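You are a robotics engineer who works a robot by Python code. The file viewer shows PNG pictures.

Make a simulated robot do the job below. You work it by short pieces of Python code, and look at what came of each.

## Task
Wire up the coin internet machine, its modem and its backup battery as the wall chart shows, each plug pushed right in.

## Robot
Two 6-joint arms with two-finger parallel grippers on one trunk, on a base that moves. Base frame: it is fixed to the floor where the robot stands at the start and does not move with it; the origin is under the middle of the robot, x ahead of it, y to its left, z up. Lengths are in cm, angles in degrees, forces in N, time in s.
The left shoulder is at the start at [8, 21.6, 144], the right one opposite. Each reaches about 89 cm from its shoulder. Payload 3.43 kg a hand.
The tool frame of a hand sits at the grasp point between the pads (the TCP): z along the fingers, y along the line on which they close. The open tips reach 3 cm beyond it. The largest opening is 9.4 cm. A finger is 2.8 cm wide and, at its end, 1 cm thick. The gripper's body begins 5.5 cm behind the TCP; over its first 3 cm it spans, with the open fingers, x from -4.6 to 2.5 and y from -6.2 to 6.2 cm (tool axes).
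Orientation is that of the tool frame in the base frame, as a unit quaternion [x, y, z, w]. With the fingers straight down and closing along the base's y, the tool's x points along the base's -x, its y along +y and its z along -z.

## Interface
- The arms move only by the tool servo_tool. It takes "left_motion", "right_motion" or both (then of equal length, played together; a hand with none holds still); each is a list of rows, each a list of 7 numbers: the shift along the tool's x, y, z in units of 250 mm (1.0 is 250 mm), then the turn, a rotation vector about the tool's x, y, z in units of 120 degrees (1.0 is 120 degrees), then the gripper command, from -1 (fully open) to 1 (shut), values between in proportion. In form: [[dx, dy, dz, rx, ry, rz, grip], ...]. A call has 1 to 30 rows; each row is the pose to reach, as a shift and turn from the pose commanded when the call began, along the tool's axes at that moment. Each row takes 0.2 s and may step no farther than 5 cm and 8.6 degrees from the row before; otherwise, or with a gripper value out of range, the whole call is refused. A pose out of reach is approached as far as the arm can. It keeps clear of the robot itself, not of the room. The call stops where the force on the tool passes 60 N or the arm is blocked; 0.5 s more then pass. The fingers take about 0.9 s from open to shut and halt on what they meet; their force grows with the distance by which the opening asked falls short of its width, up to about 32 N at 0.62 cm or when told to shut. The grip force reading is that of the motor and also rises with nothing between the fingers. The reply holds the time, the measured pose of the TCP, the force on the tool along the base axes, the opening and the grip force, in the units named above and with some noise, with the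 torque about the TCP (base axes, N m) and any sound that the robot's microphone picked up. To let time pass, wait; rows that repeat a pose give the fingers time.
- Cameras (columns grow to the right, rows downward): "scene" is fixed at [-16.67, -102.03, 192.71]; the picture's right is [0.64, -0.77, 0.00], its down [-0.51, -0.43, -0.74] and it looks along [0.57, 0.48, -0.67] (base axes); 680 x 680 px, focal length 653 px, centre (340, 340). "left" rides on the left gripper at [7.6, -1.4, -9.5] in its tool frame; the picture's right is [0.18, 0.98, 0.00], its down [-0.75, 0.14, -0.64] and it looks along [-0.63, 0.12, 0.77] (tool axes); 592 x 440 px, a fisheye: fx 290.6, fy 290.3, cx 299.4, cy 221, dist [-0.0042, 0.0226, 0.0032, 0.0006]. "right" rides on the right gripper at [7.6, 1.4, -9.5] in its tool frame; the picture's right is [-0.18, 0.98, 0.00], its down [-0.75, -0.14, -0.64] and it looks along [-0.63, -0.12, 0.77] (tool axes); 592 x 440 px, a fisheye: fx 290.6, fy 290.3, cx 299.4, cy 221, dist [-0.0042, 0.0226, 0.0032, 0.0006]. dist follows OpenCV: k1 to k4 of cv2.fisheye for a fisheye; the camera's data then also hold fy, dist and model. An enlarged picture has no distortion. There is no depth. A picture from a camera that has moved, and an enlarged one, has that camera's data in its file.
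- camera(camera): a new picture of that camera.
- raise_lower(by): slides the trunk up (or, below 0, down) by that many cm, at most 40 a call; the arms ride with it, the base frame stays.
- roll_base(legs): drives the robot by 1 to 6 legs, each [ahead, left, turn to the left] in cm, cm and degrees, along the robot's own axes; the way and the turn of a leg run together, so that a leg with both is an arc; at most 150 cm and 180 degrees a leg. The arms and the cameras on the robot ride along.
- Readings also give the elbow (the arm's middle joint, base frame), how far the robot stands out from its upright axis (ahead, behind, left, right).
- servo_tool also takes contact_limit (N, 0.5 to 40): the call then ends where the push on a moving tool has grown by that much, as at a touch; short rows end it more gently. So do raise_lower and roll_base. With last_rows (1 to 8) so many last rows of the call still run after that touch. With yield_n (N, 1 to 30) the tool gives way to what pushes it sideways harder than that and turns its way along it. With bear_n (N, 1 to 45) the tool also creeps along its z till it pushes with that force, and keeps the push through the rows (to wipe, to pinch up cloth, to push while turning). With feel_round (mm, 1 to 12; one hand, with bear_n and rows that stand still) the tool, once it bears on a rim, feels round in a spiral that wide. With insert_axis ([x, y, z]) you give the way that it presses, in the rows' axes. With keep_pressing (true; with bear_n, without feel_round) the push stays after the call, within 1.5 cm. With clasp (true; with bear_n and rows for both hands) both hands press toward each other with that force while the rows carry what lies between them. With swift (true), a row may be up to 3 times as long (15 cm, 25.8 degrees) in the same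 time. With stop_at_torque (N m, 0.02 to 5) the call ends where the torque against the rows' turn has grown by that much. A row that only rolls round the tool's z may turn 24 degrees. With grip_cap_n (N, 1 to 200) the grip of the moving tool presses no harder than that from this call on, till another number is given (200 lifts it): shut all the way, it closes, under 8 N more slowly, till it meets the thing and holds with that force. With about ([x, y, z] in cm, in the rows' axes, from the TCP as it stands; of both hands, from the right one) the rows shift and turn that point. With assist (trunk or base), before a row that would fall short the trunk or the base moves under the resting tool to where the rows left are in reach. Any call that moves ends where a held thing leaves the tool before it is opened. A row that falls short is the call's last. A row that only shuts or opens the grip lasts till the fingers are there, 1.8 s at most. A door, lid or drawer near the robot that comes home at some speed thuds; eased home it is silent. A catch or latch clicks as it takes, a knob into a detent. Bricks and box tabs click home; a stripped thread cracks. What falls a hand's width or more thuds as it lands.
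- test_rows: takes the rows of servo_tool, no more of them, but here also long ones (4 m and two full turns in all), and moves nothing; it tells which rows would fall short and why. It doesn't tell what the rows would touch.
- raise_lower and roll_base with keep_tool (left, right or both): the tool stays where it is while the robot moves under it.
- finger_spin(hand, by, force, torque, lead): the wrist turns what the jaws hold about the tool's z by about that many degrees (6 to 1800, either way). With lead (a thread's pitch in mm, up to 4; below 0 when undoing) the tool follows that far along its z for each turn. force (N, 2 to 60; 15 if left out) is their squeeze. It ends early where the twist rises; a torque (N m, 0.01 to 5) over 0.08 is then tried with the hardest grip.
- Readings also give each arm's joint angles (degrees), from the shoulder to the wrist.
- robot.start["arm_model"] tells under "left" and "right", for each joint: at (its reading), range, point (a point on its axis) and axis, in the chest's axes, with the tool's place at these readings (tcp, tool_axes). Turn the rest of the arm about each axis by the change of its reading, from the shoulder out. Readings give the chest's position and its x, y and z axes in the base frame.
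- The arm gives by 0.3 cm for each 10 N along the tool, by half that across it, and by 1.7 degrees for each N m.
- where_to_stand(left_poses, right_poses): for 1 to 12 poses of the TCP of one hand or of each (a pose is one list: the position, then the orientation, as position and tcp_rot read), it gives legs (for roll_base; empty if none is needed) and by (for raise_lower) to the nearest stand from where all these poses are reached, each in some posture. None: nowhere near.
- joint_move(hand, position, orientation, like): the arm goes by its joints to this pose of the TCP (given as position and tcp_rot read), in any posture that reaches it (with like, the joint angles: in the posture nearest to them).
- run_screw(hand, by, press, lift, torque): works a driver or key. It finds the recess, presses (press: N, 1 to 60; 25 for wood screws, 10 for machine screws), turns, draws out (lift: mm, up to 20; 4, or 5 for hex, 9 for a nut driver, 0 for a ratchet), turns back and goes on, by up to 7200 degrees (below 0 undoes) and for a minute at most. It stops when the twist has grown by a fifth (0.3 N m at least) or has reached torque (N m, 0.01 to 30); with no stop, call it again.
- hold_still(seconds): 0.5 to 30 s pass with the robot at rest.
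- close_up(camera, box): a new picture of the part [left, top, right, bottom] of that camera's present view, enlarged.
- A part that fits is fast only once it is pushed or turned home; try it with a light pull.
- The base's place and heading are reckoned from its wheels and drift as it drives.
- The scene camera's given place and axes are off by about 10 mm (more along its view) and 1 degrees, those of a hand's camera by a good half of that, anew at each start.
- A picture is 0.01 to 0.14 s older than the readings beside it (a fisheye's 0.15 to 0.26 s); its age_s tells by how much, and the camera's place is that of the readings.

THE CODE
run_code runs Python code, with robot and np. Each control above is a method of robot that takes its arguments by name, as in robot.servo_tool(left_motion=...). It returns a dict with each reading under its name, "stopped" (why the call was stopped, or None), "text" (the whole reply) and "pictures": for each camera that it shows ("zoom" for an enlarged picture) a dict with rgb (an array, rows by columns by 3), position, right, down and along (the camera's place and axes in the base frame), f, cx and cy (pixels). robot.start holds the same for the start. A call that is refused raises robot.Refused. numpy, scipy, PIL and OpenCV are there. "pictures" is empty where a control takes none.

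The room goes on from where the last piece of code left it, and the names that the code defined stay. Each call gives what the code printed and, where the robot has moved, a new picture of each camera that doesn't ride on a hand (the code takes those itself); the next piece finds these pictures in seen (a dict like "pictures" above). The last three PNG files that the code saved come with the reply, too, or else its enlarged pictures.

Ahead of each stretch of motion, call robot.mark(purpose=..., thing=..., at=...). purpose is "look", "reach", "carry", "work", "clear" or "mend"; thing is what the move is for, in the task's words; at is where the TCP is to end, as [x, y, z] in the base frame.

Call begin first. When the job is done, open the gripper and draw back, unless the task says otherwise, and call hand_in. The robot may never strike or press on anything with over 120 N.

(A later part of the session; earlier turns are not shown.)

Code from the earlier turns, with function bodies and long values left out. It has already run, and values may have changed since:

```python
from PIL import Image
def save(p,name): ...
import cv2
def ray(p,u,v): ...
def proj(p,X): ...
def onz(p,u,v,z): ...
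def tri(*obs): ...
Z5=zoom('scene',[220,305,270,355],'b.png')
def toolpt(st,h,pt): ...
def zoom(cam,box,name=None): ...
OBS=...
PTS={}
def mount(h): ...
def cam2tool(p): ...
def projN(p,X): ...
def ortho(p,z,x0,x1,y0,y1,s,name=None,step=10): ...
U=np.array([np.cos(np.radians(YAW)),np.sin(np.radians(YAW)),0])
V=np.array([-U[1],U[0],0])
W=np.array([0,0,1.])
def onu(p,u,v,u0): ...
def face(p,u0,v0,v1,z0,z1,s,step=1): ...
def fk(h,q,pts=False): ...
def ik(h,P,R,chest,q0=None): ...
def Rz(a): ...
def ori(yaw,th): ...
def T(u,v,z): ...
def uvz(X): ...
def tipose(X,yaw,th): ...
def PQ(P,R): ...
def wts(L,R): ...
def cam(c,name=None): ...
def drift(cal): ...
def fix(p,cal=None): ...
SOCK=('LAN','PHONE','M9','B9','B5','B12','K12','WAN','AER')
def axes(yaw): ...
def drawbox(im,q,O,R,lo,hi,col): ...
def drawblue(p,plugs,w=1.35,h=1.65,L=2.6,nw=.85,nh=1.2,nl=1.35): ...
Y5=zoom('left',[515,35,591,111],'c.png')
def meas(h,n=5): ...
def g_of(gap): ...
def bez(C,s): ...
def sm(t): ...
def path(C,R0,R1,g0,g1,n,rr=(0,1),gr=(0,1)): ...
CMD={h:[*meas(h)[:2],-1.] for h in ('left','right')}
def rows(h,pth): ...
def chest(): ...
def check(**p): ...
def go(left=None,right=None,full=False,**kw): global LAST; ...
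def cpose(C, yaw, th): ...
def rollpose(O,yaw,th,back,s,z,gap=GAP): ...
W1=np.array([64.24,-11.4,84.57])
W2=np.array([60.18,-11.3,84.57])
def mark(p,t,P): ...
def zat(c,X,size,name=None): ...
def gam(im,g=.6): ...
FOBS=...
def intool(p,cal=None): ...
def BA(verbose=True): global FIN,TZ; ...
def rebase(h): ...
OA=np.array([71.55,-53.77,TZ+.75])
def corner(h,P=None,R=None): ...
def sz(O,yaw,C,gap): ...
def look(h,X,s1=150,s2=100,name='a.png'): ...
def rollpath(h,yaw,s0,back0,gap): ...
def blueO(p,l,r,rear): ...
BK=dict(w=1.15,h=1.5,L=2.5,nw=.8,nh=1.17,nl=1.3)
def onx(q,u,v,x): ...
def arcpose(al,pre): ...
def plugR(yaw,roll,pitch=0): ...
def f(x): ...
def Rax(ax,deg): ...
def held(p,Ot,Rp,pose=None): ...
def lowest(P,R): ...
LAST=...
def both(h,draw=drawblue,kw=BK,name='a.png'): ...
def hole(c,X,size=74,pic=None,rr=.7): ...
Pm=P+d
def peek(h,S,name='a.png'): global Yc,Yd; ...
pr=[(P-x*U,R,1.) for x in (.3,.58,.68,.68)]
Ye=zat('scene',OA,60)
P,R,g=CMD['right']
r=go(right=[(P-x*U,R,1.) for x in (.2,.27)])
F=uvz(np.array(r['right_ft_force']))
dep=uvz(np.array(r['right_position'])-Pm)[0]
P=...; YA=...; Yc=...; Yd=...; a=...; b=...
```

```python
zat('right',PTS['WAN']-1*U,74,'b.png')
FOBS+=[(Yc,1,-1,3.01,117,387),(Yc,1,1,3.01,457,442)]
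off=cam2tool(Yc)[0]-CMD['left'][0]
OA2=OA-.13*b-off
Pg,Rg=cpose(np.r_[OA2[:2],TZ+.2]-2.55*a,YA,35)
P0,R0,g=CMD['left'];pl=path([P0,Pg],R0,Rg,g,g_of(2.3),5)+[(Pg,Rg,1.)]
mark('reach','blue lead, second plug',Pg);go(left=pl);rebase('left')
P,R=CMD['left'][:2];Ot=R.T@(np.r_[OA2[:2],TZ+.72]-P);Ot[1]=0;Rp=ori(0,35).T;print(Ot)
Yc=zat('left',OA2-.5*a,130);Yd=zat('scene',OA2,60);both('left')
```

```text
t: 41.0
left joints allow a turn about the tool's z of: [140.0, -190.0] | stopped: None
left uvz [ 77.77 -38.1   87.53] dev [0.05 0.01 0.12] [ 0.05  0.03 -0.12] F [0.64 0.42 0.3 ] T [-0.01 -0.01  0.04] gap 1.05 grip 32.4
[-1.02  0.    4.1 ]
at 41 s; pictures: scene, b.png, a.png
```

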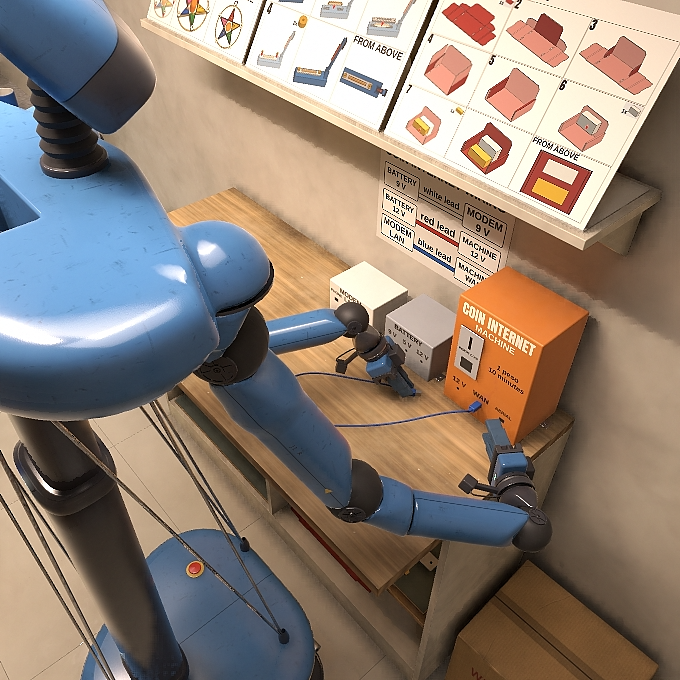

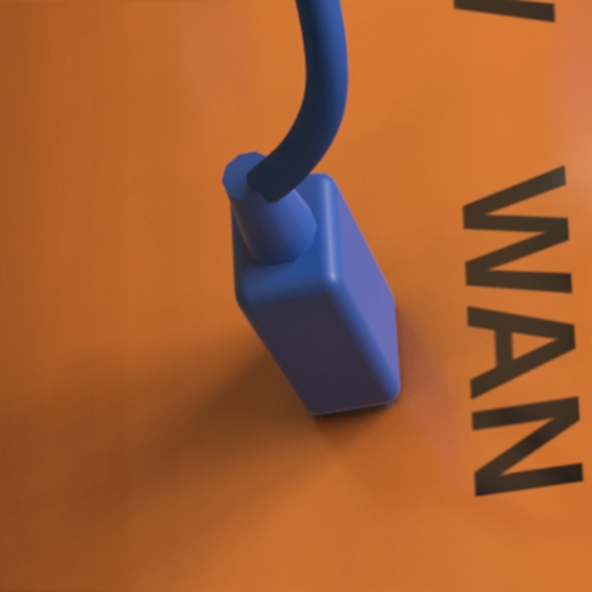

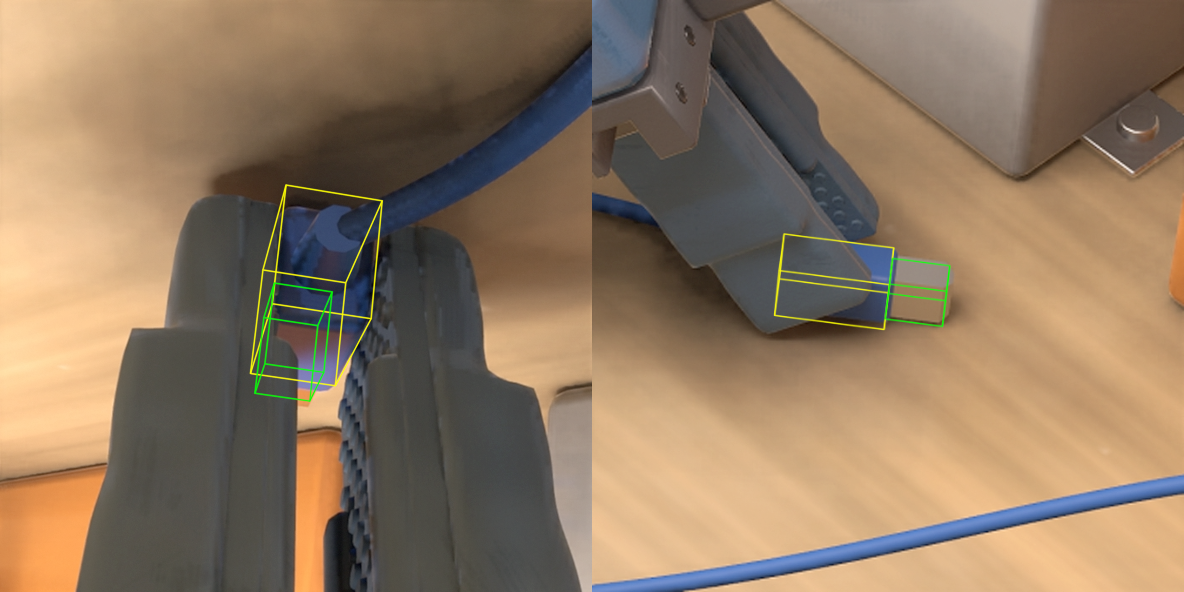

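```python
Ot=Ot+.11*Rp[:,2]+.04*Rp[:,0];tip_t=Ot+1.3*Rp[:,0]
Rw=Rax(U,-90)@ori(-10,35);Rw=Rax(Rw[:,0],-3.0)@Rw;print('tool z',uvz(Rw[:,2]))
Pw=PTS['LAN']-2.0*U+.8*W-Rw@tip_t
P,R,g=CMD['left'];pl=path([P,P+[0,0,7]-1*U,Pw-5*U-2*V+5*W,Pw],R,Rw,1,1,20,rr=(.08,1))
lo=np.array([lowest(*x[:2]) for x in pl]);print(lo.min(0),lo.max(0),max((x[0]+x[1]@tip_t)@U for x in pl))
check(left=pl)
assert uvz(Rw[:,2])[2]<0 and lo[:,0].min()>1 and 'every row' in robot.test_rows(left_motion=rows('left',pl))['text']
mark('carry','blue lead plug to modem LAN',Pw);go(left=pl);rebase('left')
Yc=zat('left',PTS['LAN']-1.5*U,130);Yd=zat('scene',PTS['LAN']-3*U,60);both('left');cam('left','b.png');
```

```text
tool z [ 0.57 -0.82 -0.05]
[ 1.43 76.35] [ 6.98 80.79] 82.79555640271904
left qmin [-30.   4.  68.  13. -76. -23.] qmax [ 19.  18.  96.  91. -66. -12.] err 0.0 step 2.4 8.1
every row is in reach
t: 45.3
left joints allow a turn about the tool's z of: [160.0, -180.0] | stopped: None
left uvz [78.09 -9.76 90.  ] dev [-0.18  0.05  0.09] [ 0.02 -0.16  0.  ] F [ 0.19 -1.08 -0.3 ] T [ 0.01 -0.01 -0.03] gap 1.05 grip 31.6
at 45 s; pictures: scene, a.png, b.png
```

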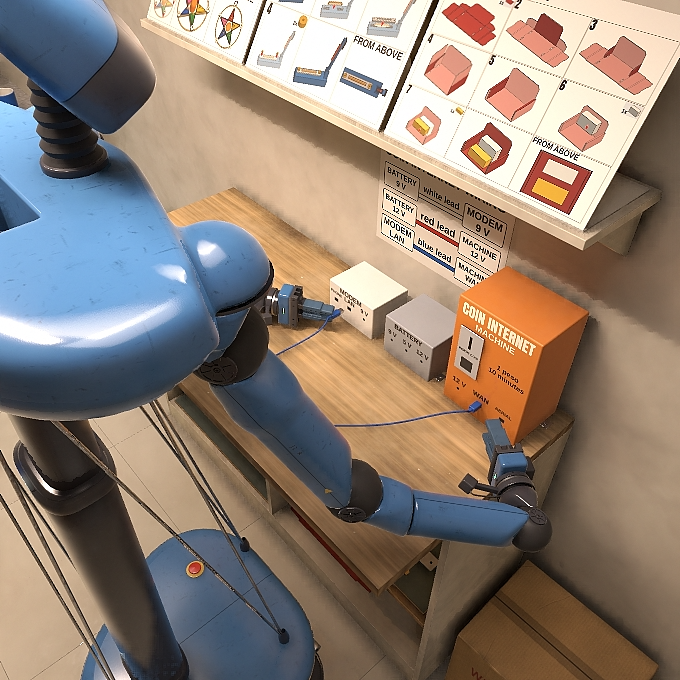

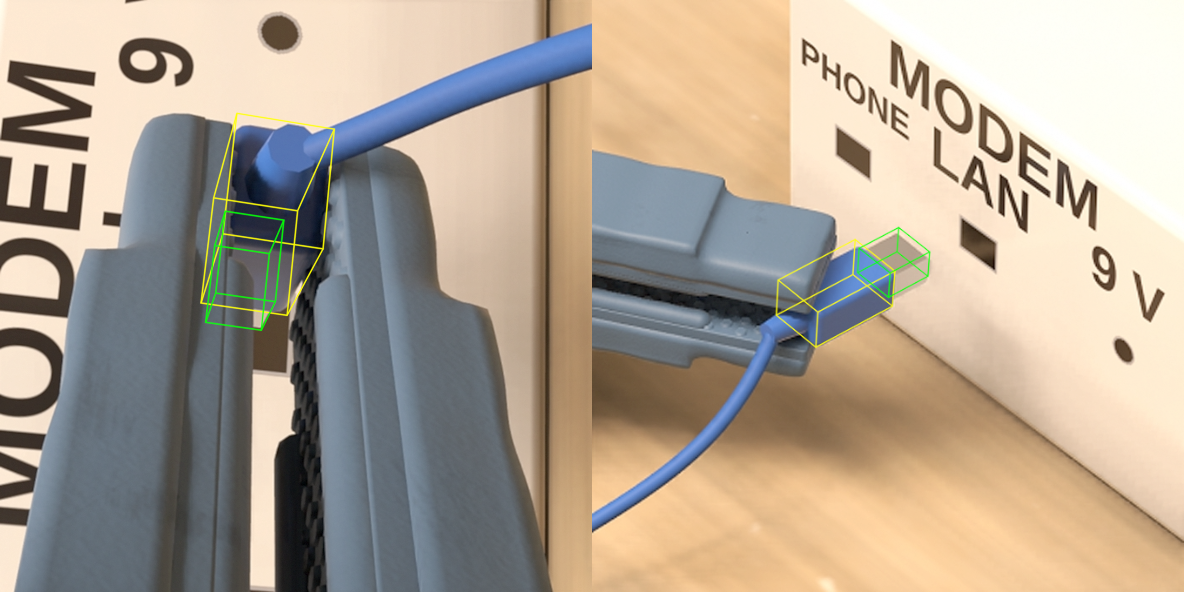

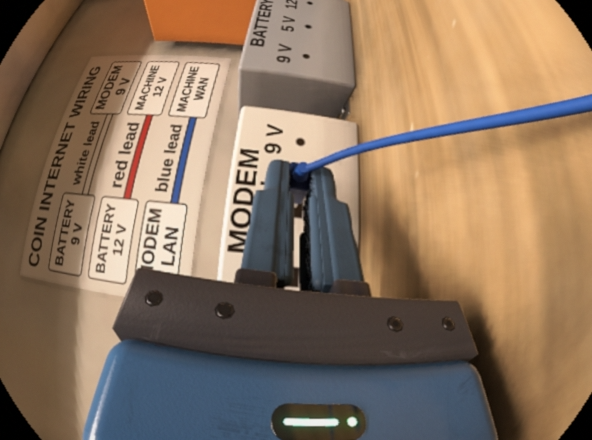

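```python
UF=84.82
OBS['M9'].append(hole('left',PTS['M9']));OBS['B9'].append(hole('left',PTS['B9'],rr=1.2))
BA(SOCK)
X9=onu(*OBS['M9'][-1],UF);e=onu(Yc,268,371,UF);print(uvz(X9),uvz(e)-[0,.645,0],uvz(PTS['LAN']-PTS['M9']))
Pc,Rc=cam2tool(Yc);print('tip',uvz(Pc+Rc@tip_t),uvz(CMD['left'][0]+CMD['left'][1]@tip_t))
save(Yc,'a.png')
```

```text
hole px [275.9 309.6] pred [297.3 306.2] size [65 61] -> uvz [ 84.82 -17.76  89.08] was [ 84.82 -17.83  88.86]
hole px [280.1 325.7] pred [292.9 323.7] size [43 36] -> uvz [ 84.82 -27.39  89.06] was [ 84.84 -27.5   88.87]
LAN [ 84.85 -12.44  88.93] [0.06, 0.03, 0.01, 0.02]
PHONE [84.88 -7.62 88.94] [0.06, 0.02, 0.02]
M9 [ 84.86 -17.79  88.94] [0.09, 0.06, 0.08, 0.12]
B9 [ 84.87 -27.48  88.94] [0.08, 0.02, 0.03, 0.09]
B5 [ 84.86 -32.27  88.92] [0.12, 0.02, 0.04, 0.03]
K12 [ 84.81 -48.09  88.95] [0.03, 0.05, 0.07, 0.09]
WAN [ 84.8  -54.08  88.93] [0.02, 0.08, 0.06, 0.09]
AER [ 84.81 -60.06  88.94] [0.03, 0.06, 0.07]
B12 [ 84.82 -37.09  88.93] [0.01, 0.04]
0.03 0.02 0.01 0.01 0.03 0.02 0.0 0.01 0.02 0.01 0.02 0.03 {'scene': array([-0.48,  0.74,  0.46,  0.55,  0.79, -0.77]), 'left': array([-0.18,  0.42,  0.37, -0.02, -0.2 , -0.9 ]), 'right': array([ 0.14, -0.05, -0.39, -0.12, -0.52, -0.38]), 'D': array([-0.01, -0.02, -0.17,  0.47, -0.02,  0.05])} [84.    1.36  2.86  0.08]
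[ 84.82 -17.73  89.06] [ 84.82 -12.37  88.92] [-0.01  5.35 -0.01]
tip [ 82.77 -12.39  89.78] [ 82.7  -12.4   89.77]
at 45 s; pictures: a.png
```

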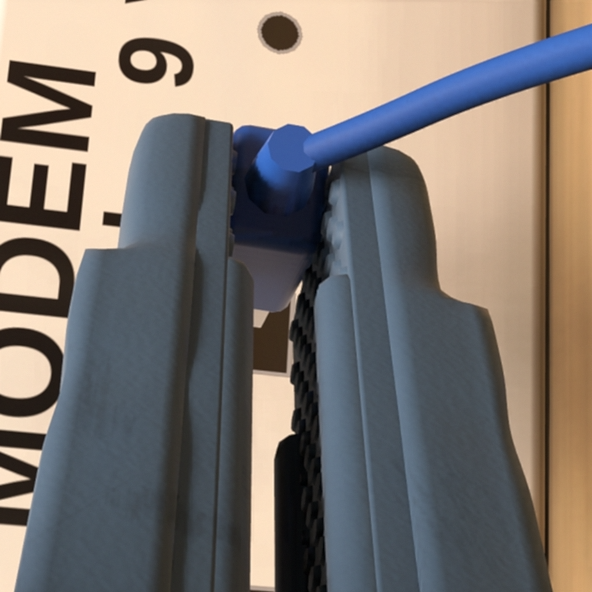

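```python
def enter(h,d,thing,lim=6,upto=.6):
    global Pm
    P,R,g=CMD[h];Pm=P+d;lat=-(d-(d@U)*U);u0=-(d@U)
    L=[(u0*.8-.0,.6),(u0*.5-.1,.2),(u0*.2-.2,0),(-.3,0)]+[(x,0) for x in np.arange(-.15,upto+.01,.15)]
    mark('work',thing,Pm+1.1*U);r=go(**{h:[(Pm+x*U+f*lat,R,1.) for x,f in L]},contact_limit=lim)
    if r['stopped']: rebase(h)
    print('tip depth',uvz(cam2tool(cam(h))[0]-Pm));return r
def push(h,dist,lat=np.zeros(3),lim=18):
    P,R,g=CMD[h];r=go(**{h:[(P+lat+x*U,R,1.) for x in np.arange(.15,dist+.01,.15)]},contact_limit=lim)
    if r['stopped']: rebase(h)
    print('tip depth',uvz(cam2tool(cam(h))[0]-Pm));return r
d=X9+5.36*V-(Pc+Rc@tip_t);print(uvz(d))
r=enter('left',d,'blue lead plug into modem LAN')
if not r['stopped']: r=push('left',1.05)
peek('left','LAN')
```

```text
[ 2.05  0.01 -0.72]
t: 47.5
left joints allow a turn about the tool's z of: [150.0, -180.0] | stopped: None
left uvz [80.46 -9.89 89.12] dev [-0.35 -0.15 -0.17] [ 0.07 -0.01 -0.37] F [-4.93 -0.26  0.4 ] T [-0.08 -0.06 -0.17] gap 1.05 grip 31.6
tip depth [ 0.2  -0.06 -0.05]
t: 49.4
left joints allow a turn about the tool's z of: [150.0, -190.0]
heard: snap | stopped: None
left uvz [81.42 -9.85 89.2 ] dev [-0.45 -0.12 -0.09] [-0.11 -0.29 -0.63] F [-11.42  -0.29   3.4 ] T [-0.09 -0.12 -0.29] gap 1.05 grip 31.8
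tip depth [ 1.22  0.02 -0.18]
at 49 s; pictures: scene, a.png
```

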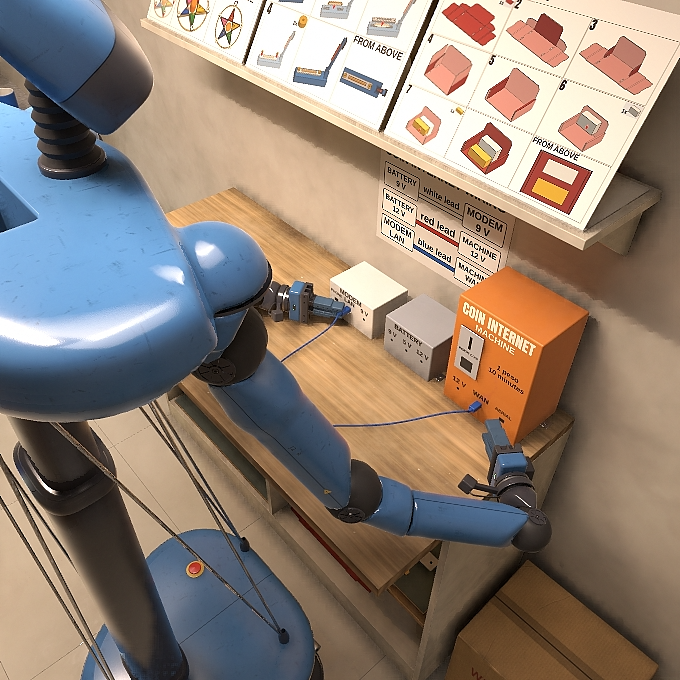

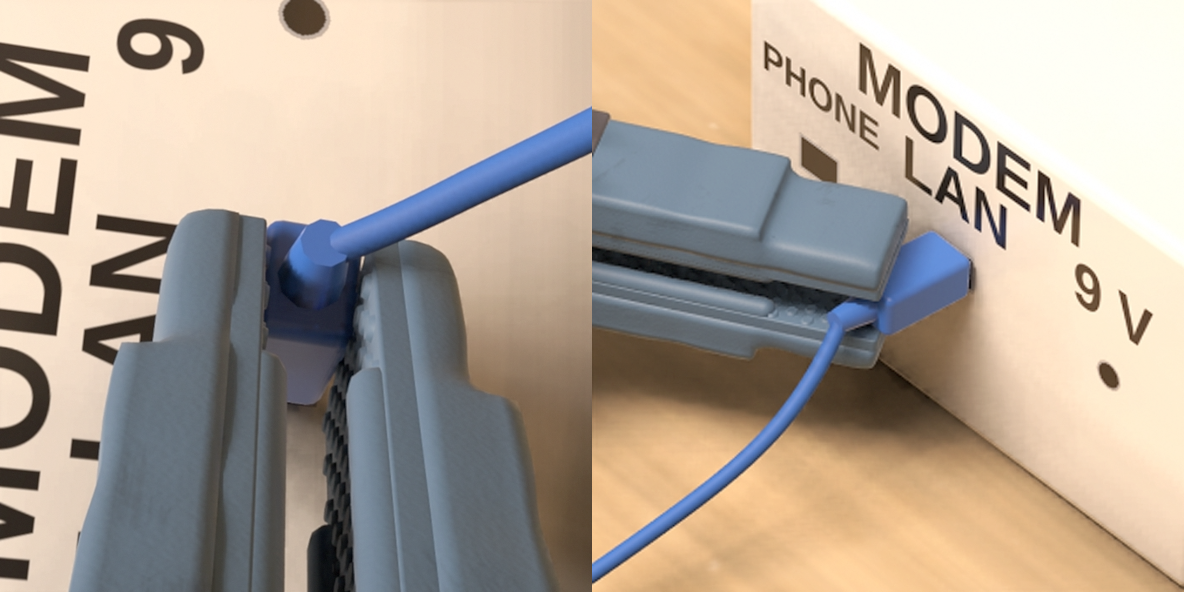

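```python
def tug(h,thing,k=21.,want=3.):
    P,R,g=CMD[h];F=uvz(np.array(LAST[h+'_ft_force']));x=(-F[0]+want)/k;lat=(F[1]*V+F[2]*W)/50
    d0=(np.array(LAST[h+'_position'])+cam2tool(cam(h))[0])/2
    mark('work',thing+', light pull',P-x*U);r=go(**{h:[(P+lat*min(1,2*f)-f*x*U,R,1.) for f in (.4,.8,1)]})
    F=uvz(np.array(r[h+'_ft_force']));mv=((np.array(r[h+'_position'])+cam2tool(cam(h))[0])/2-d0)@U;print('pull',F[0],'moved',mv);return F[0],mv
F,mv=tug('left','blue lead plug')
P,R,g=CMD['left'];P=P+.12*U;go_=g_of(2.8)
Ph,Rh=cpose(np.r_[W1[:2],TZ+2.6]-2.6*axes(-88)[0],-88,24)
pl=[(P,R,1.),(P,R,go_)]+path([P,P-6*R[:,2],Ph+[2,0,5],Ph],R,Rh,go_,go_,22,rr=(.2,1))
print(np.array([lowest(*x[:2]) for x in pl]).T,np.array([uvz(corner('left',*x[:2])) for x in pl]).T);check(left=pl)
```

```text
t: 50.4
left joints allow a turn about the tool's z of: [150.0, -180.0] | stopped: None
left uvz [81.4  -9.91 89.22] dev [ 0.22 -0.17 -0.14] [-0.   -0.04 -0.03] F [ 4.44 -1.55 -0.2 ] T [ 0.02 -0.09  0.02] gap 1.05 grip 31.6
pull 4.437102595983992 moved -0.05268929548726202
[[ 0.84  0.84  0.85  0.88  0.94  1.05  1.22  1.43  1.7   2.06  2.54  2.78
   3.02  3.46  4.12  4.96  5.91  6.86  7.72  8.37  8.79  9.03  9.17  9.21]
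 [80.38 80.38 80.31 80.08 79.71 79.19 78.54 77.81 77.29 76.89 76.53 76.19
  75.83 75.42 74.92 74.3  73.55 72.71 71.81 70.96 70.27 69.79 69.51 69.42]] [[ 81.91  81.91  81.84  81.61  81.24  80.72  80.05  79.2   78.18  77.02
   75.76  74.43  73.08  71.74  70.44  69.21  68.08  67.07  66.2   65.52
   65.06  64.82  64.73  64.7 ]
 [-12.97 -12.97 -12.86 -12.56 -12.09 -11.49 -10.79 -10.02  -9.19  -8.3
   -7.36  -6.36  -5.3   -4.2   -3.08  -1.96  -0.89   0.1    0.95   1.62
    2.06   2.32   2.44   2.47]
 [ 89.2   89.2   89.21  89.24  89.3   89.42  89.57  89.7   89.81  89.89
   89.93  89.93  89.89  89.8   89.67  89.5   89.28  88.99  88.61  88.12
   87.57  87.06  86.72  86.6 ]]
left qmin [  18.    4.   60.   26. -115.  -94.] qmax [ 31.  15. 106.  92. -73. -14.] err 1.38 step 1.5 10.1
left hand would fall short: row 17, 18, 19, 20, 21, 22, 23 (row 17: joint 5 at its end (1 is at the shoulder); short by 0.4 cm and 2.0 degrees; another posture of the arm reaches the last pose; with assist the robot looks for a place from which the rows are in reach)
at 50 s; pictures: scene
```

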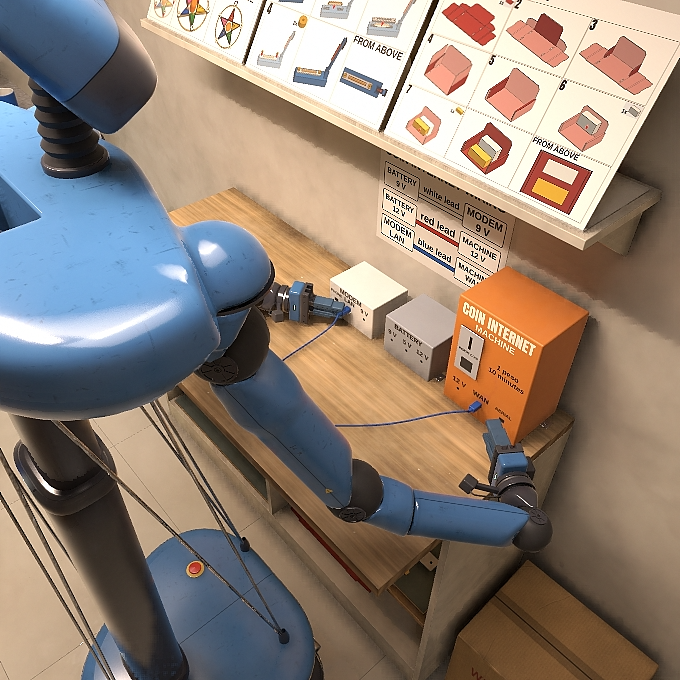

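```python
Pe=P-5*R[:,2]
mark('clear','blue lead plug',Pe+5*W)
go(left=[(P,R,1.),(P,R,go_)]+path([P,Pe],R,R,go_,go_,4))
LAST=robot.raise_lower(by=5);rebase('left');rebase('right')
P,R,g=CMD['left'];Ph,Rh=cpose(np.r_[W1[:2],TZ+2.8]-2.8*axes(-88)[0],-88,20)
pl=path([P,P-3*R[:,2],Ph+[1,0,3],Ph],R,Rh,g,g,21)
check(left=pl);assert 'every row' in robot.test_rows(left_motion=rows('left',pl))['text']
mark('reach','white lead plug',Ph);go(left=pl);rebase('left')
def drawbar(p,plugs,r=.65,L=2.6,nr=.275,nl=1.0):
    im=np.ascontiguousarray(p['rgb']).astype(np.uint8).copy();q=fix(p);t=np.linspace(0,2*np.pi,40)
    for O,R in plugs:
        for x,rr,col in ((0,r,(0,0,255)),(-L,r,(0,0,255)),(nl-.25,nr,(0,200,0)),(nl,.12,(0,200,0)),(-L-1.0,.3,(0,200,200))):
            uv=projN(q,O+np.stack([t*0+x,rr*np.cos(t),rr*np.sin(t)],1)@R.T);cv2.polylines(im,[(uv*16).astype(np.int32)],True,col,1,cv2.LINE_AA,4)
    return im
Yc=zat('left',W1-1*axes(-88)[0],100);mdl=[(np.r_[w[:2],TZ+.65],Rz(-88)) for w in (W1,W2)]
Image.fromarray(np.hstack([drawbar(Yc,mdl),cv2.resize(drawbar(Z5,mdl),(592,592))])).save('a.png');PL3=cam('left','b.png');zat('scene',PTS['LAN']-2*U,56,'c.png');
```

```text
t: 52.4
left joints allow a turn about the tool's z of: [150.0, -180.0] | stopped: None
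left uvz [78.4  -5.73 89.3 ] dev [-0.03 -0.08 -0.32] [-0.02  0.04  0.05] F [-0.45 -0.89  1.  ] T [0.   0.   0.01] gap 2.8 grip 0.2
left qmin [  24.    3.   62.   20. -112.  -97.] qmax [ 29.  17. 100.  90. -79. -15.] err 0.0 step 1.2 8.6
every row is in reach
t: 58.0
left joints allow a turn about the tool's z of: [70.0, -270.0] | stopped: None
left uvz [64.68  2.46 90.13] dev [-0.04  0.03  0.05] [-0.21  0.2   0.1 ] F [-0.34 -0.36 -1.  ] T [-0.02  0.05 -0.02] gap 2.8 grip 0.1
at 58 s; pictures: scene, a.png, b.png, c.png
```

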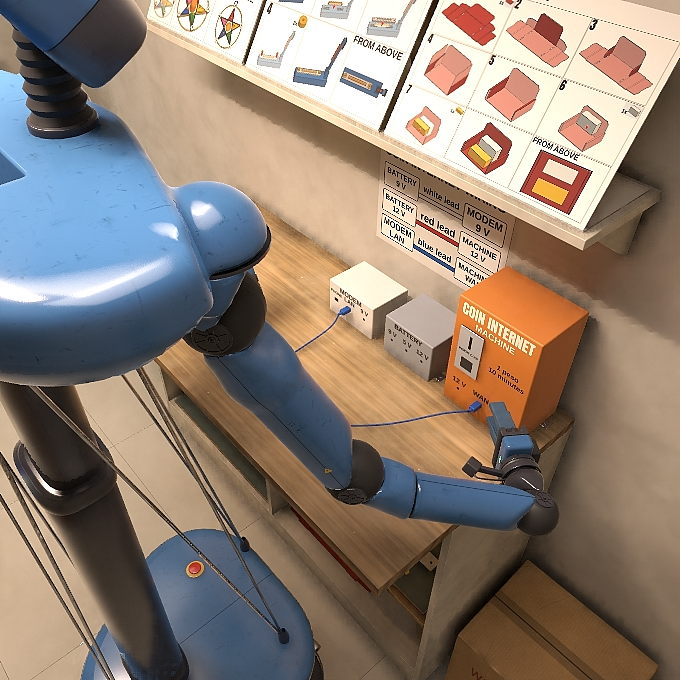

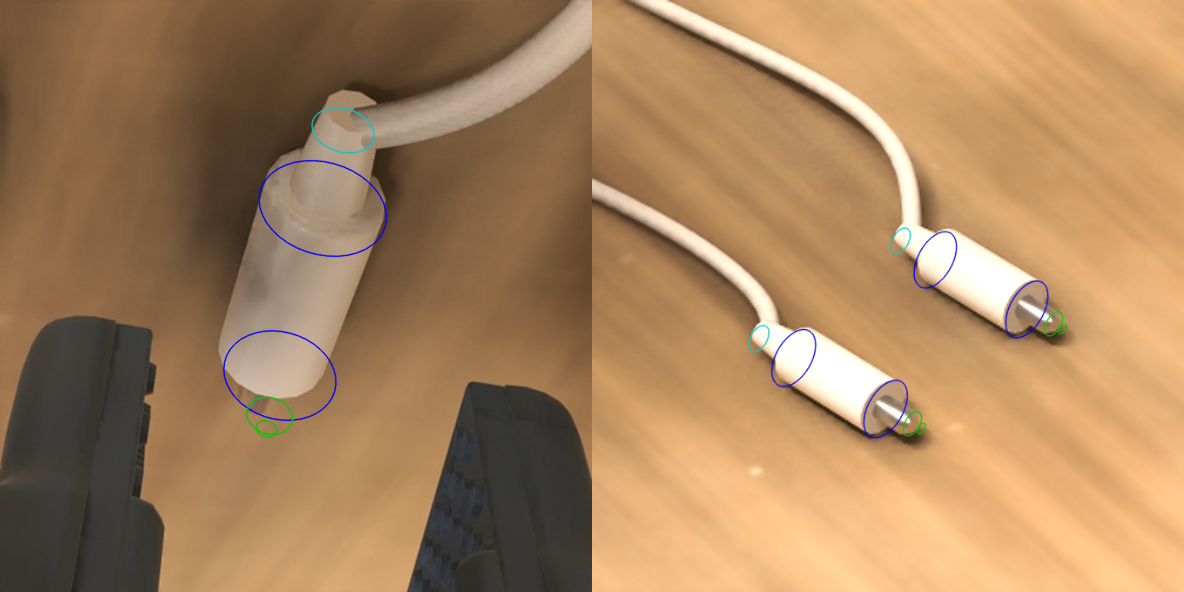

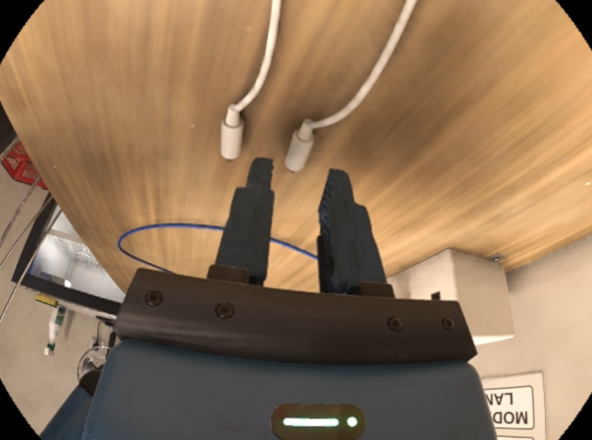

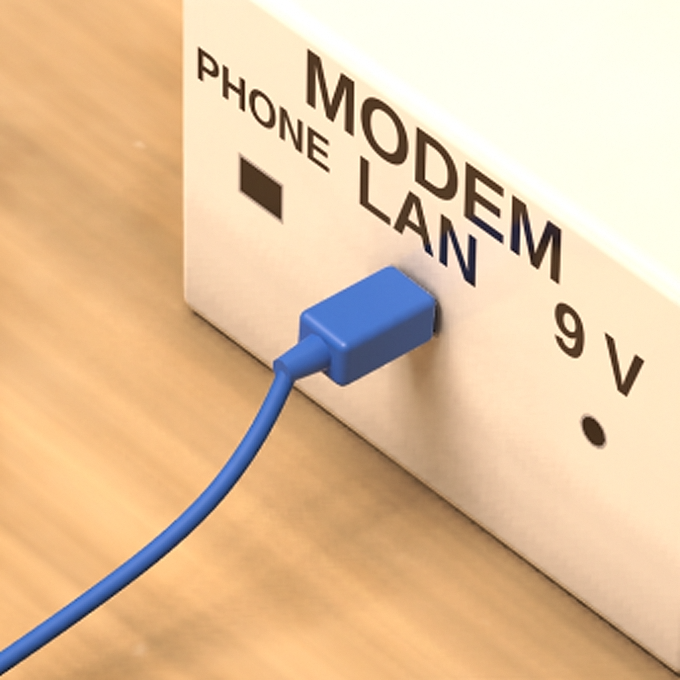

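```python
ims=[]
for S in ('LAN','WAN'):
    z=zat('scene',PTS[S]-1.5*U,36);X=onu(*[o for o in OBS[S] if o[0]['cam']=='scene'][0],UF)
    ims.append(drawblue(z,[(X-.1*U,Rz(-10))],w=1.5,h=1.15,L=2.5,nw=1.17,nh=.8,nl=.1))
Image.fromarray(np.hstack(ims)).save('a.png')
print(uvz(cam2tool(Yc)[0]-CMD['left'][0]))
print('relief end',tri((fix(Yc),351,111),(fix(Z5),356,268)),tri((fix(Yc),351,111),(fix(Y5),313,545)),tri((fix(Z5),356,268),(fix(Y5),313,545)))
print('tip',tri((fix(Y5),236,546),(fix(Z5),535,374)),'face',tri((fix(Y5),255,545),(fix(Z5),497,352)))
WK=dict(r=.62,L=2.6,nr=.275,nl=.95)
a,b,_=axes(-88.5);mdl=[(np.r_[w[:2],TZ+.55]-.12*a-.05*b,Rz(-88.5)) for w in (W1,W2)]
Image.fromarray(np.hstack([drawbar(Yc,mdl,**WK),cv2.resize(drawbar(Z5,mdl,**WK),(592,592))])).save('b.png')
```

```text
[-0.02  0.07  0.01]
relief end (array([64.23, -7.65, 84.62]), [0.09, 0.09]) (array([64.09, -7.46, 84.77]), [0.03, 0.03]) (array([63.99, -8.02, 85.15]), [0.07, 0.07])
tip (array([ 64.15, -12.38,  84.88]), [0.06, 0.06]) face (array([ 64.04, -11.53,  85.07]), [0.11, 0.11])
at 58 s; pictures: a.png, b.png
```

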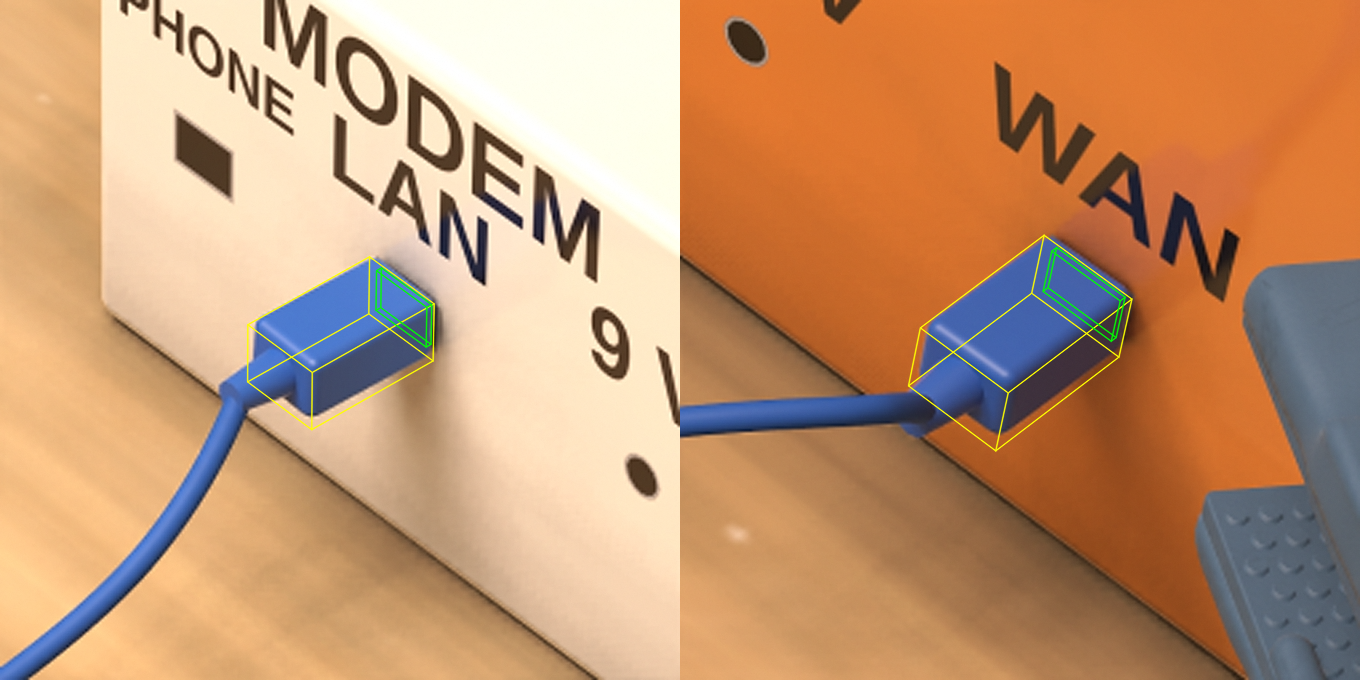

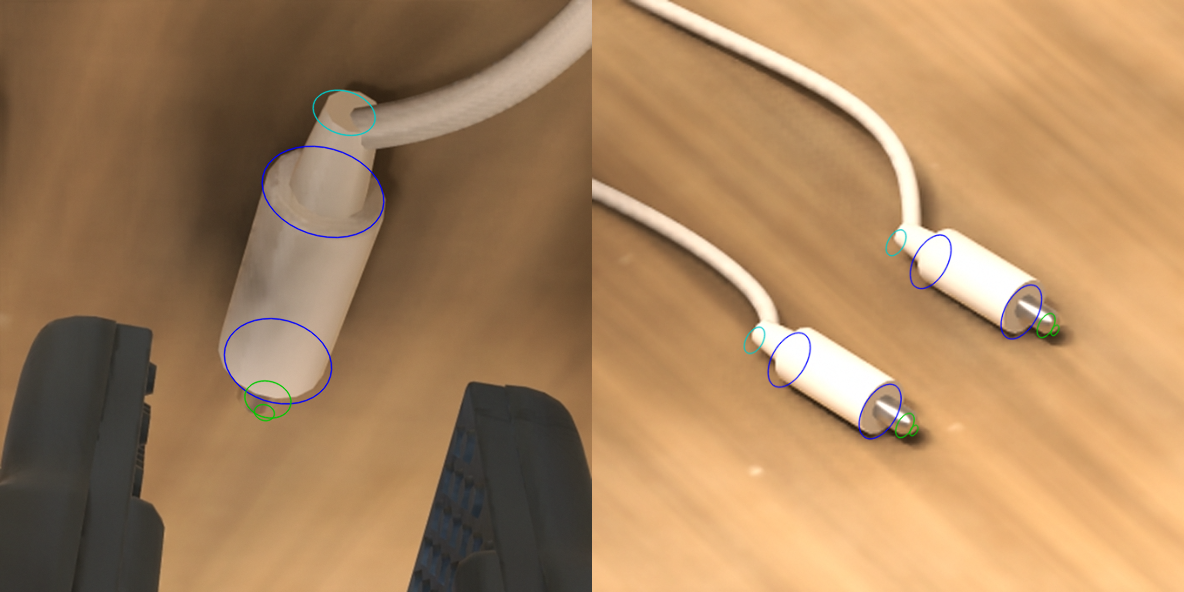

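```python
YW=-89.5;O1=mdl[0][0]-.06*b-.02*a-(cam2tool(Yc)[0]-CMD['left'][0]);a,b,_=axes(YW);TH=11
def grasp(h,O,yaw,th,thing,z=.1,marg=.28):
    global Ot,Rp
    a,b,_=axes(yaw);Pg,Rg=cpose(np.r_[O[:2],TZ+z]-(2.72*np.cos(np.radians(th))+marg)*a,yaw,th)
    P0,R0,g=CMD[h];pl=path([P0,Pg+[0,0,1.2],Pg],R0,Rg,g,g_of(2.4),5,rr=(0,.8))+[(Pg,Rg,1.)]
    assert 'every row' in robot.test_rows(**{h+'_motion':rows(h,pl)})['text']
    mark('reach',thing,Pg);go(**{h:pl});rebase(h)
    P,R=CMD[h][:2];Ot=R.T@(np.r_[O[:2],TZ+.6]-P);Ot[1]=0;Rp=ori(0,th).T;print(Ot)
grasp('left',O1,YW,TH,'white lead plug')
def inhand(h,name='a.png',size=120):
    global Yc
    P,R=cam2tool(cam(h));Yc=zat(h,P+R@(Ot-1*Rp[:,0]),size)
    Image.fromarray(gam(np.hstack([drawbar(Yc,held(Yc,Ot,Rp),**WK),Yc['rgb']]),.85)).save(name)
inhand('left')
```

```text
t: 60.0
left joints allow a turn about the tool's z of: [70.0, -260.0] | stopped: None
left uvz [64.76  2.2  87.22] dev [ 0.03  0.06 -0.08] [ 0.12  0.02 -0.26] F [0.  0.  0.8] T [ 0.01  0.   -0.02] gap 1.09 grip 32.2
[-1.77  0.    3.04]
at 60 s; pictures: scene, a.png
```

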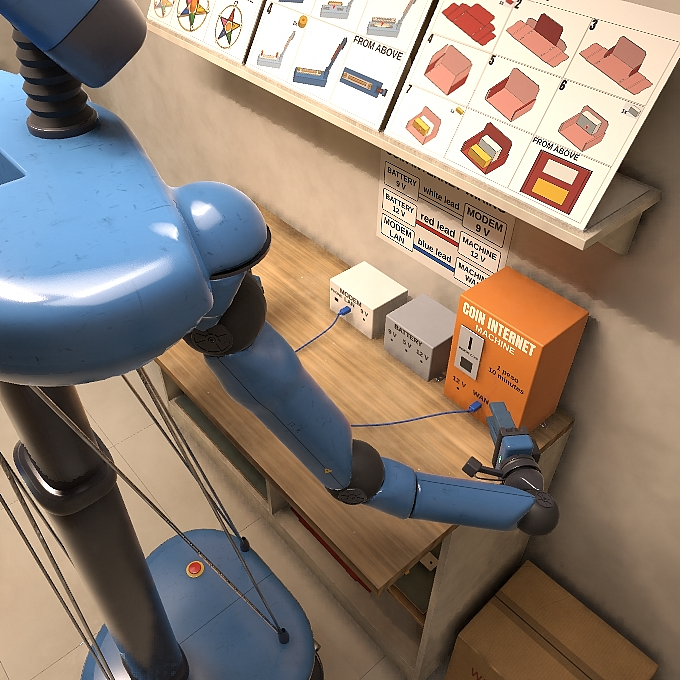

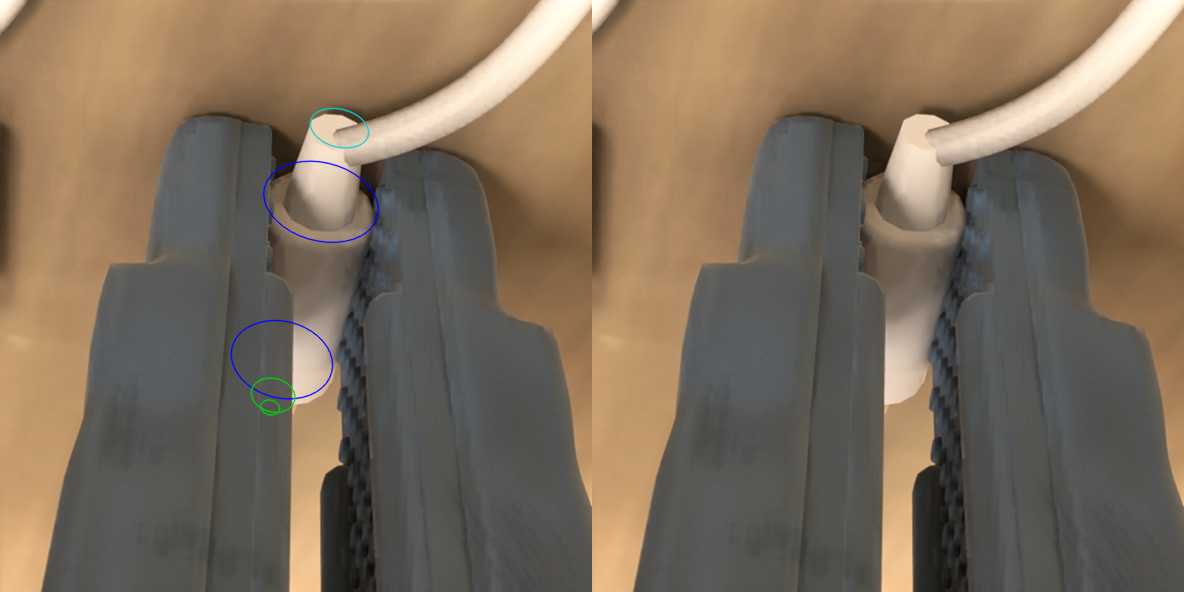

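```python
WK=dict(r=.58,L=2.6,nr=.275,nl=.95);Ot=Ot+.09*Rp[:,2]
def carry(h,S,th,thing,via,n,stand=2.2,up=.0,side=0.):
    global tip_t
    tip_t=Ot+.95*Rp[:,0];Rw=Rz(-10)@Rp.T;Pw=PTS[S]-stand*U+up*W+side*V-Rw@tip_t
    P,R,g=CMD[h];pl=path([P]+via(P,Pw)+[Pw],R,Rw,1,1,n,rr=(.08,.95))
    print(np.array([uvz(corner(h,*x[:2])) for x in pl]).T.round(1));check(**{h:pl})
    assert 'every row' in robot.test_rows(**{h+'_motion':rows(h,pl)})['text']
    mark('carry',thing,Pw);go(**{h:pl});rebase(h)
    global Yc,Yd
    Yc=zat(h,PTS[S]-1.5*U,130);Yd=zat('scene',PTS[S]-2.5*U,50);both(h,drawbar,WK);cam(h,'b.png')
carry('left','M9',TH,'white lead plug to modem 9 V',lambda P,Pw:[P+9*W+1*U,Pw-9*U+6*W],19)
```

```text
[[ 64.7  64.7  64.9  65.2  65.6  66.1  66.7  67.5  68.3  69.3  70.5  71.7
   73.   74.4  75.8  76.9  77.9  78.4  78.6]
 [  3.    2.9   2.6   2.    0.9  -0.7  -2.5  -4.6  -6.8  -9.  -11.1 -13.1
  -14.8 -16.1 -17.  -17.5 -17.7 -17.8 -17.8]
 [ 84.3  85.   86.   87.3  88.5  89.7  90.6  91.3  91.7  92.   92.   91.7
   91.3  90.7  90.1  89.4  88.8  88.4  88.3]]
left qmin [ -15.    2.   81.   -3. -107.  -97.] qmax [ 19.  20. 109.  11. -91.  14.] err 0.0 step 2.4 7.2
every row is in reach
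t: 64.4
left joints allow a turn about the tool's z of: [180.0, -150.0] | stopped: None
left uvz [ 79.33 -18.06  91.68] dev [-0.07 -0.27  0.18] [-0.3  -0.15 -0.18] F [-0.48 -0.19 -0.1 ] T [0.02 0.   0.  ] gap 1.09 grip 31.9
at 65 s; pictures: scene, a.png, b.png
```

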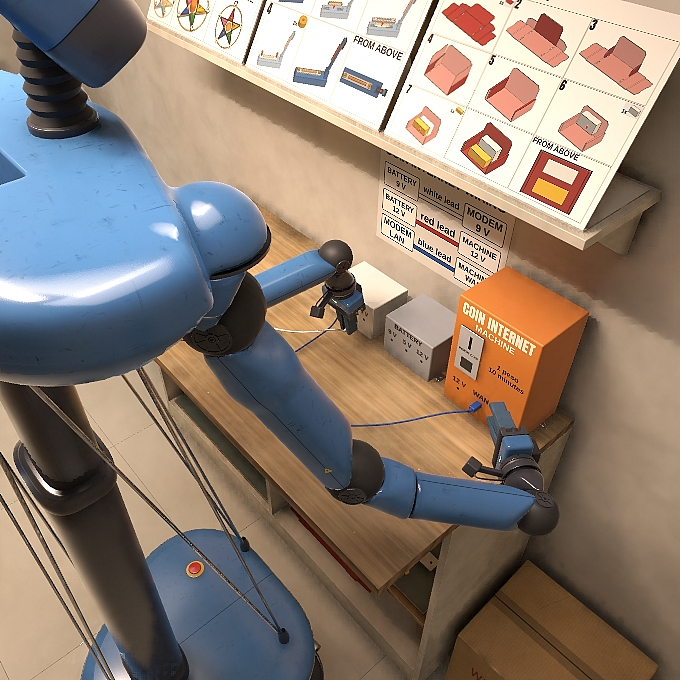

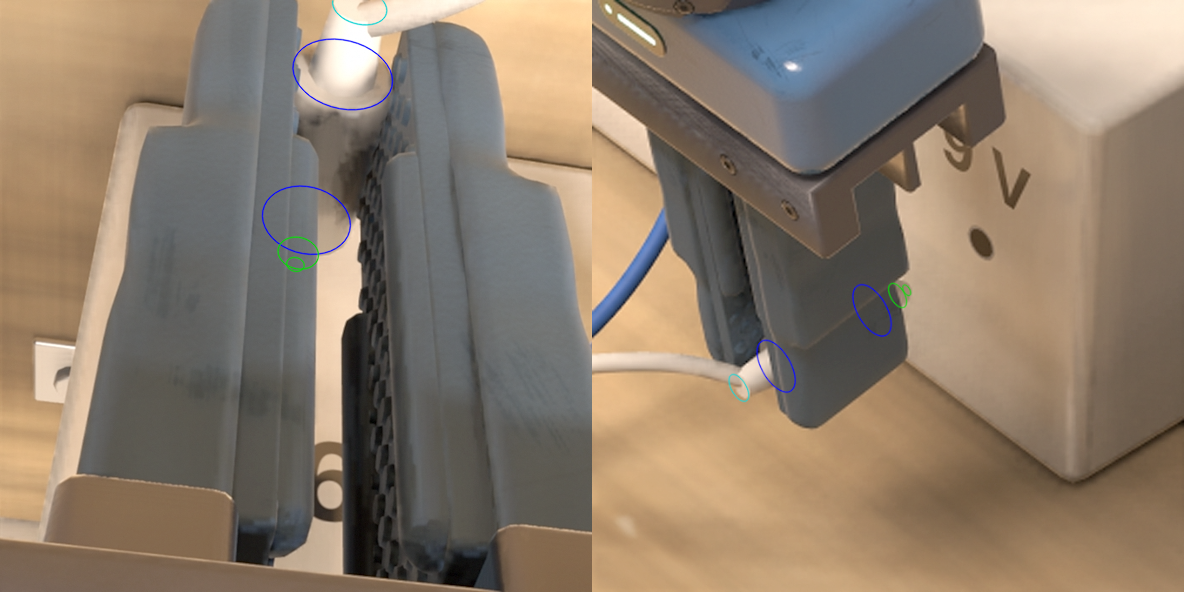

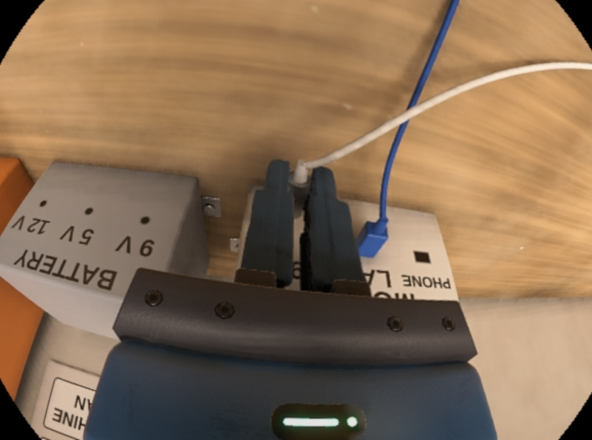

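```python
def locate(h,S,refs):
    A=np.eye(3)*.05;b_=np.zeros(3)
    for n in refs:
        o=hole(h,PTS[n],rr=1.3 if n in('PHONE','AER') else .8);OBS[n].append(o);c,d=ray(fix(o[0]),*o[1:]);M=np.eye(3)-np.outer(d,d);A+=M;b_+=M@(c-PTS[n])
    t=np.linalg.solve(A,b_);Pc,Rc=cam2tool(o[0]);d=PTS[S]+t-(Pc+Rc@tip_t);print('shift',uvz(t),'tip to socket',uvz(d),'by readings',uvz(PTS[S]-CMD[h][0]-CMD[h][1]@tip_t));return d
d=locate('left','M9',['PHONE','B9'])
```

```text
hole px [272.8 282. ] pred [269.3 282.8] size [132  86] -> uvz [84.82 -7.62 88.96] was [84.88 -7.62 88.94]
hole px [313.6 292.3] pred [323.1 298.8] size [70 50] -> uvz [ 84.82 -27.57  88.91] was [ 84.87 -27.48  88.94]
shift [-0.12 -0.04  0.04] tip to socket [ 2.11  0.12 -0.04] by readings [ 2.24  0.23 -0.14]
at 65 s; pictures: 278_zoom.png, 280_zoom.png
```

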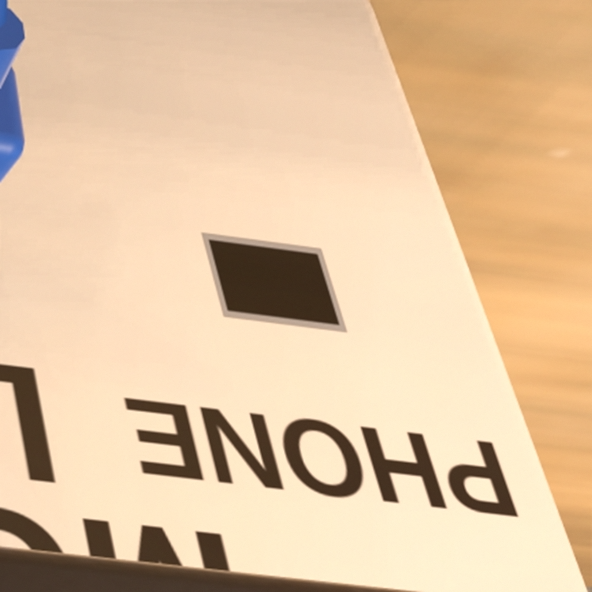

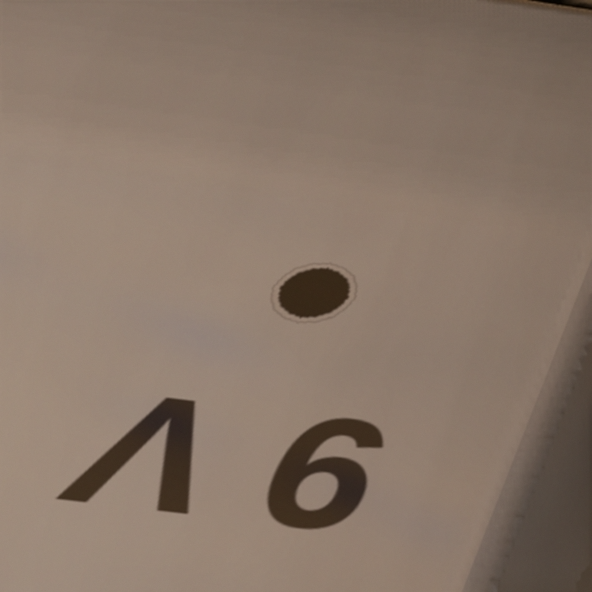

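```python
r=enter('left',d+.02*V-.03*W,'white lead plug into modem 9 V',upto=.45)
def depth(h): return ((np.array(LAST[h+'_position'])+cam2tool(cam(h))[0])/2-Pm)@U
if not r['stopped'] and depth('left')>.28: r=push('left',.9,lim=16)
peek('left','M9')
```

```text
t: 67.0
left joints allow a turn about the tool's z of: [180.0, -150.0] | stopped: None
left uvz [ 81.86 -17.81  91.6 ] dev [-0.05  0.06  0.04] [-0.03  0.29 -0.21] F [-2.63 -1.78  0.9 ] T [-0.02  0.07 -0.03] gap 1.09 grip 31.8
tip depth [ 0.38  0.06 -0.02]
t: 68.7
left joints allow a turn about the tool's z of: [180.0, -150.0] | stopped: None
left uvz [ 82.39 -17.83  91.59] dev [-0.42  0.03  0.03] [ 0.12  0.62 -0.2 ] F [-9.67 -3.33  1.9 ] T [-0.03  0.21 -0.07] gap 1.09 grip 31.6
tip depth [ 0.93 -0.02  0.09]
at 69 s; pictures: scene, a.png
```

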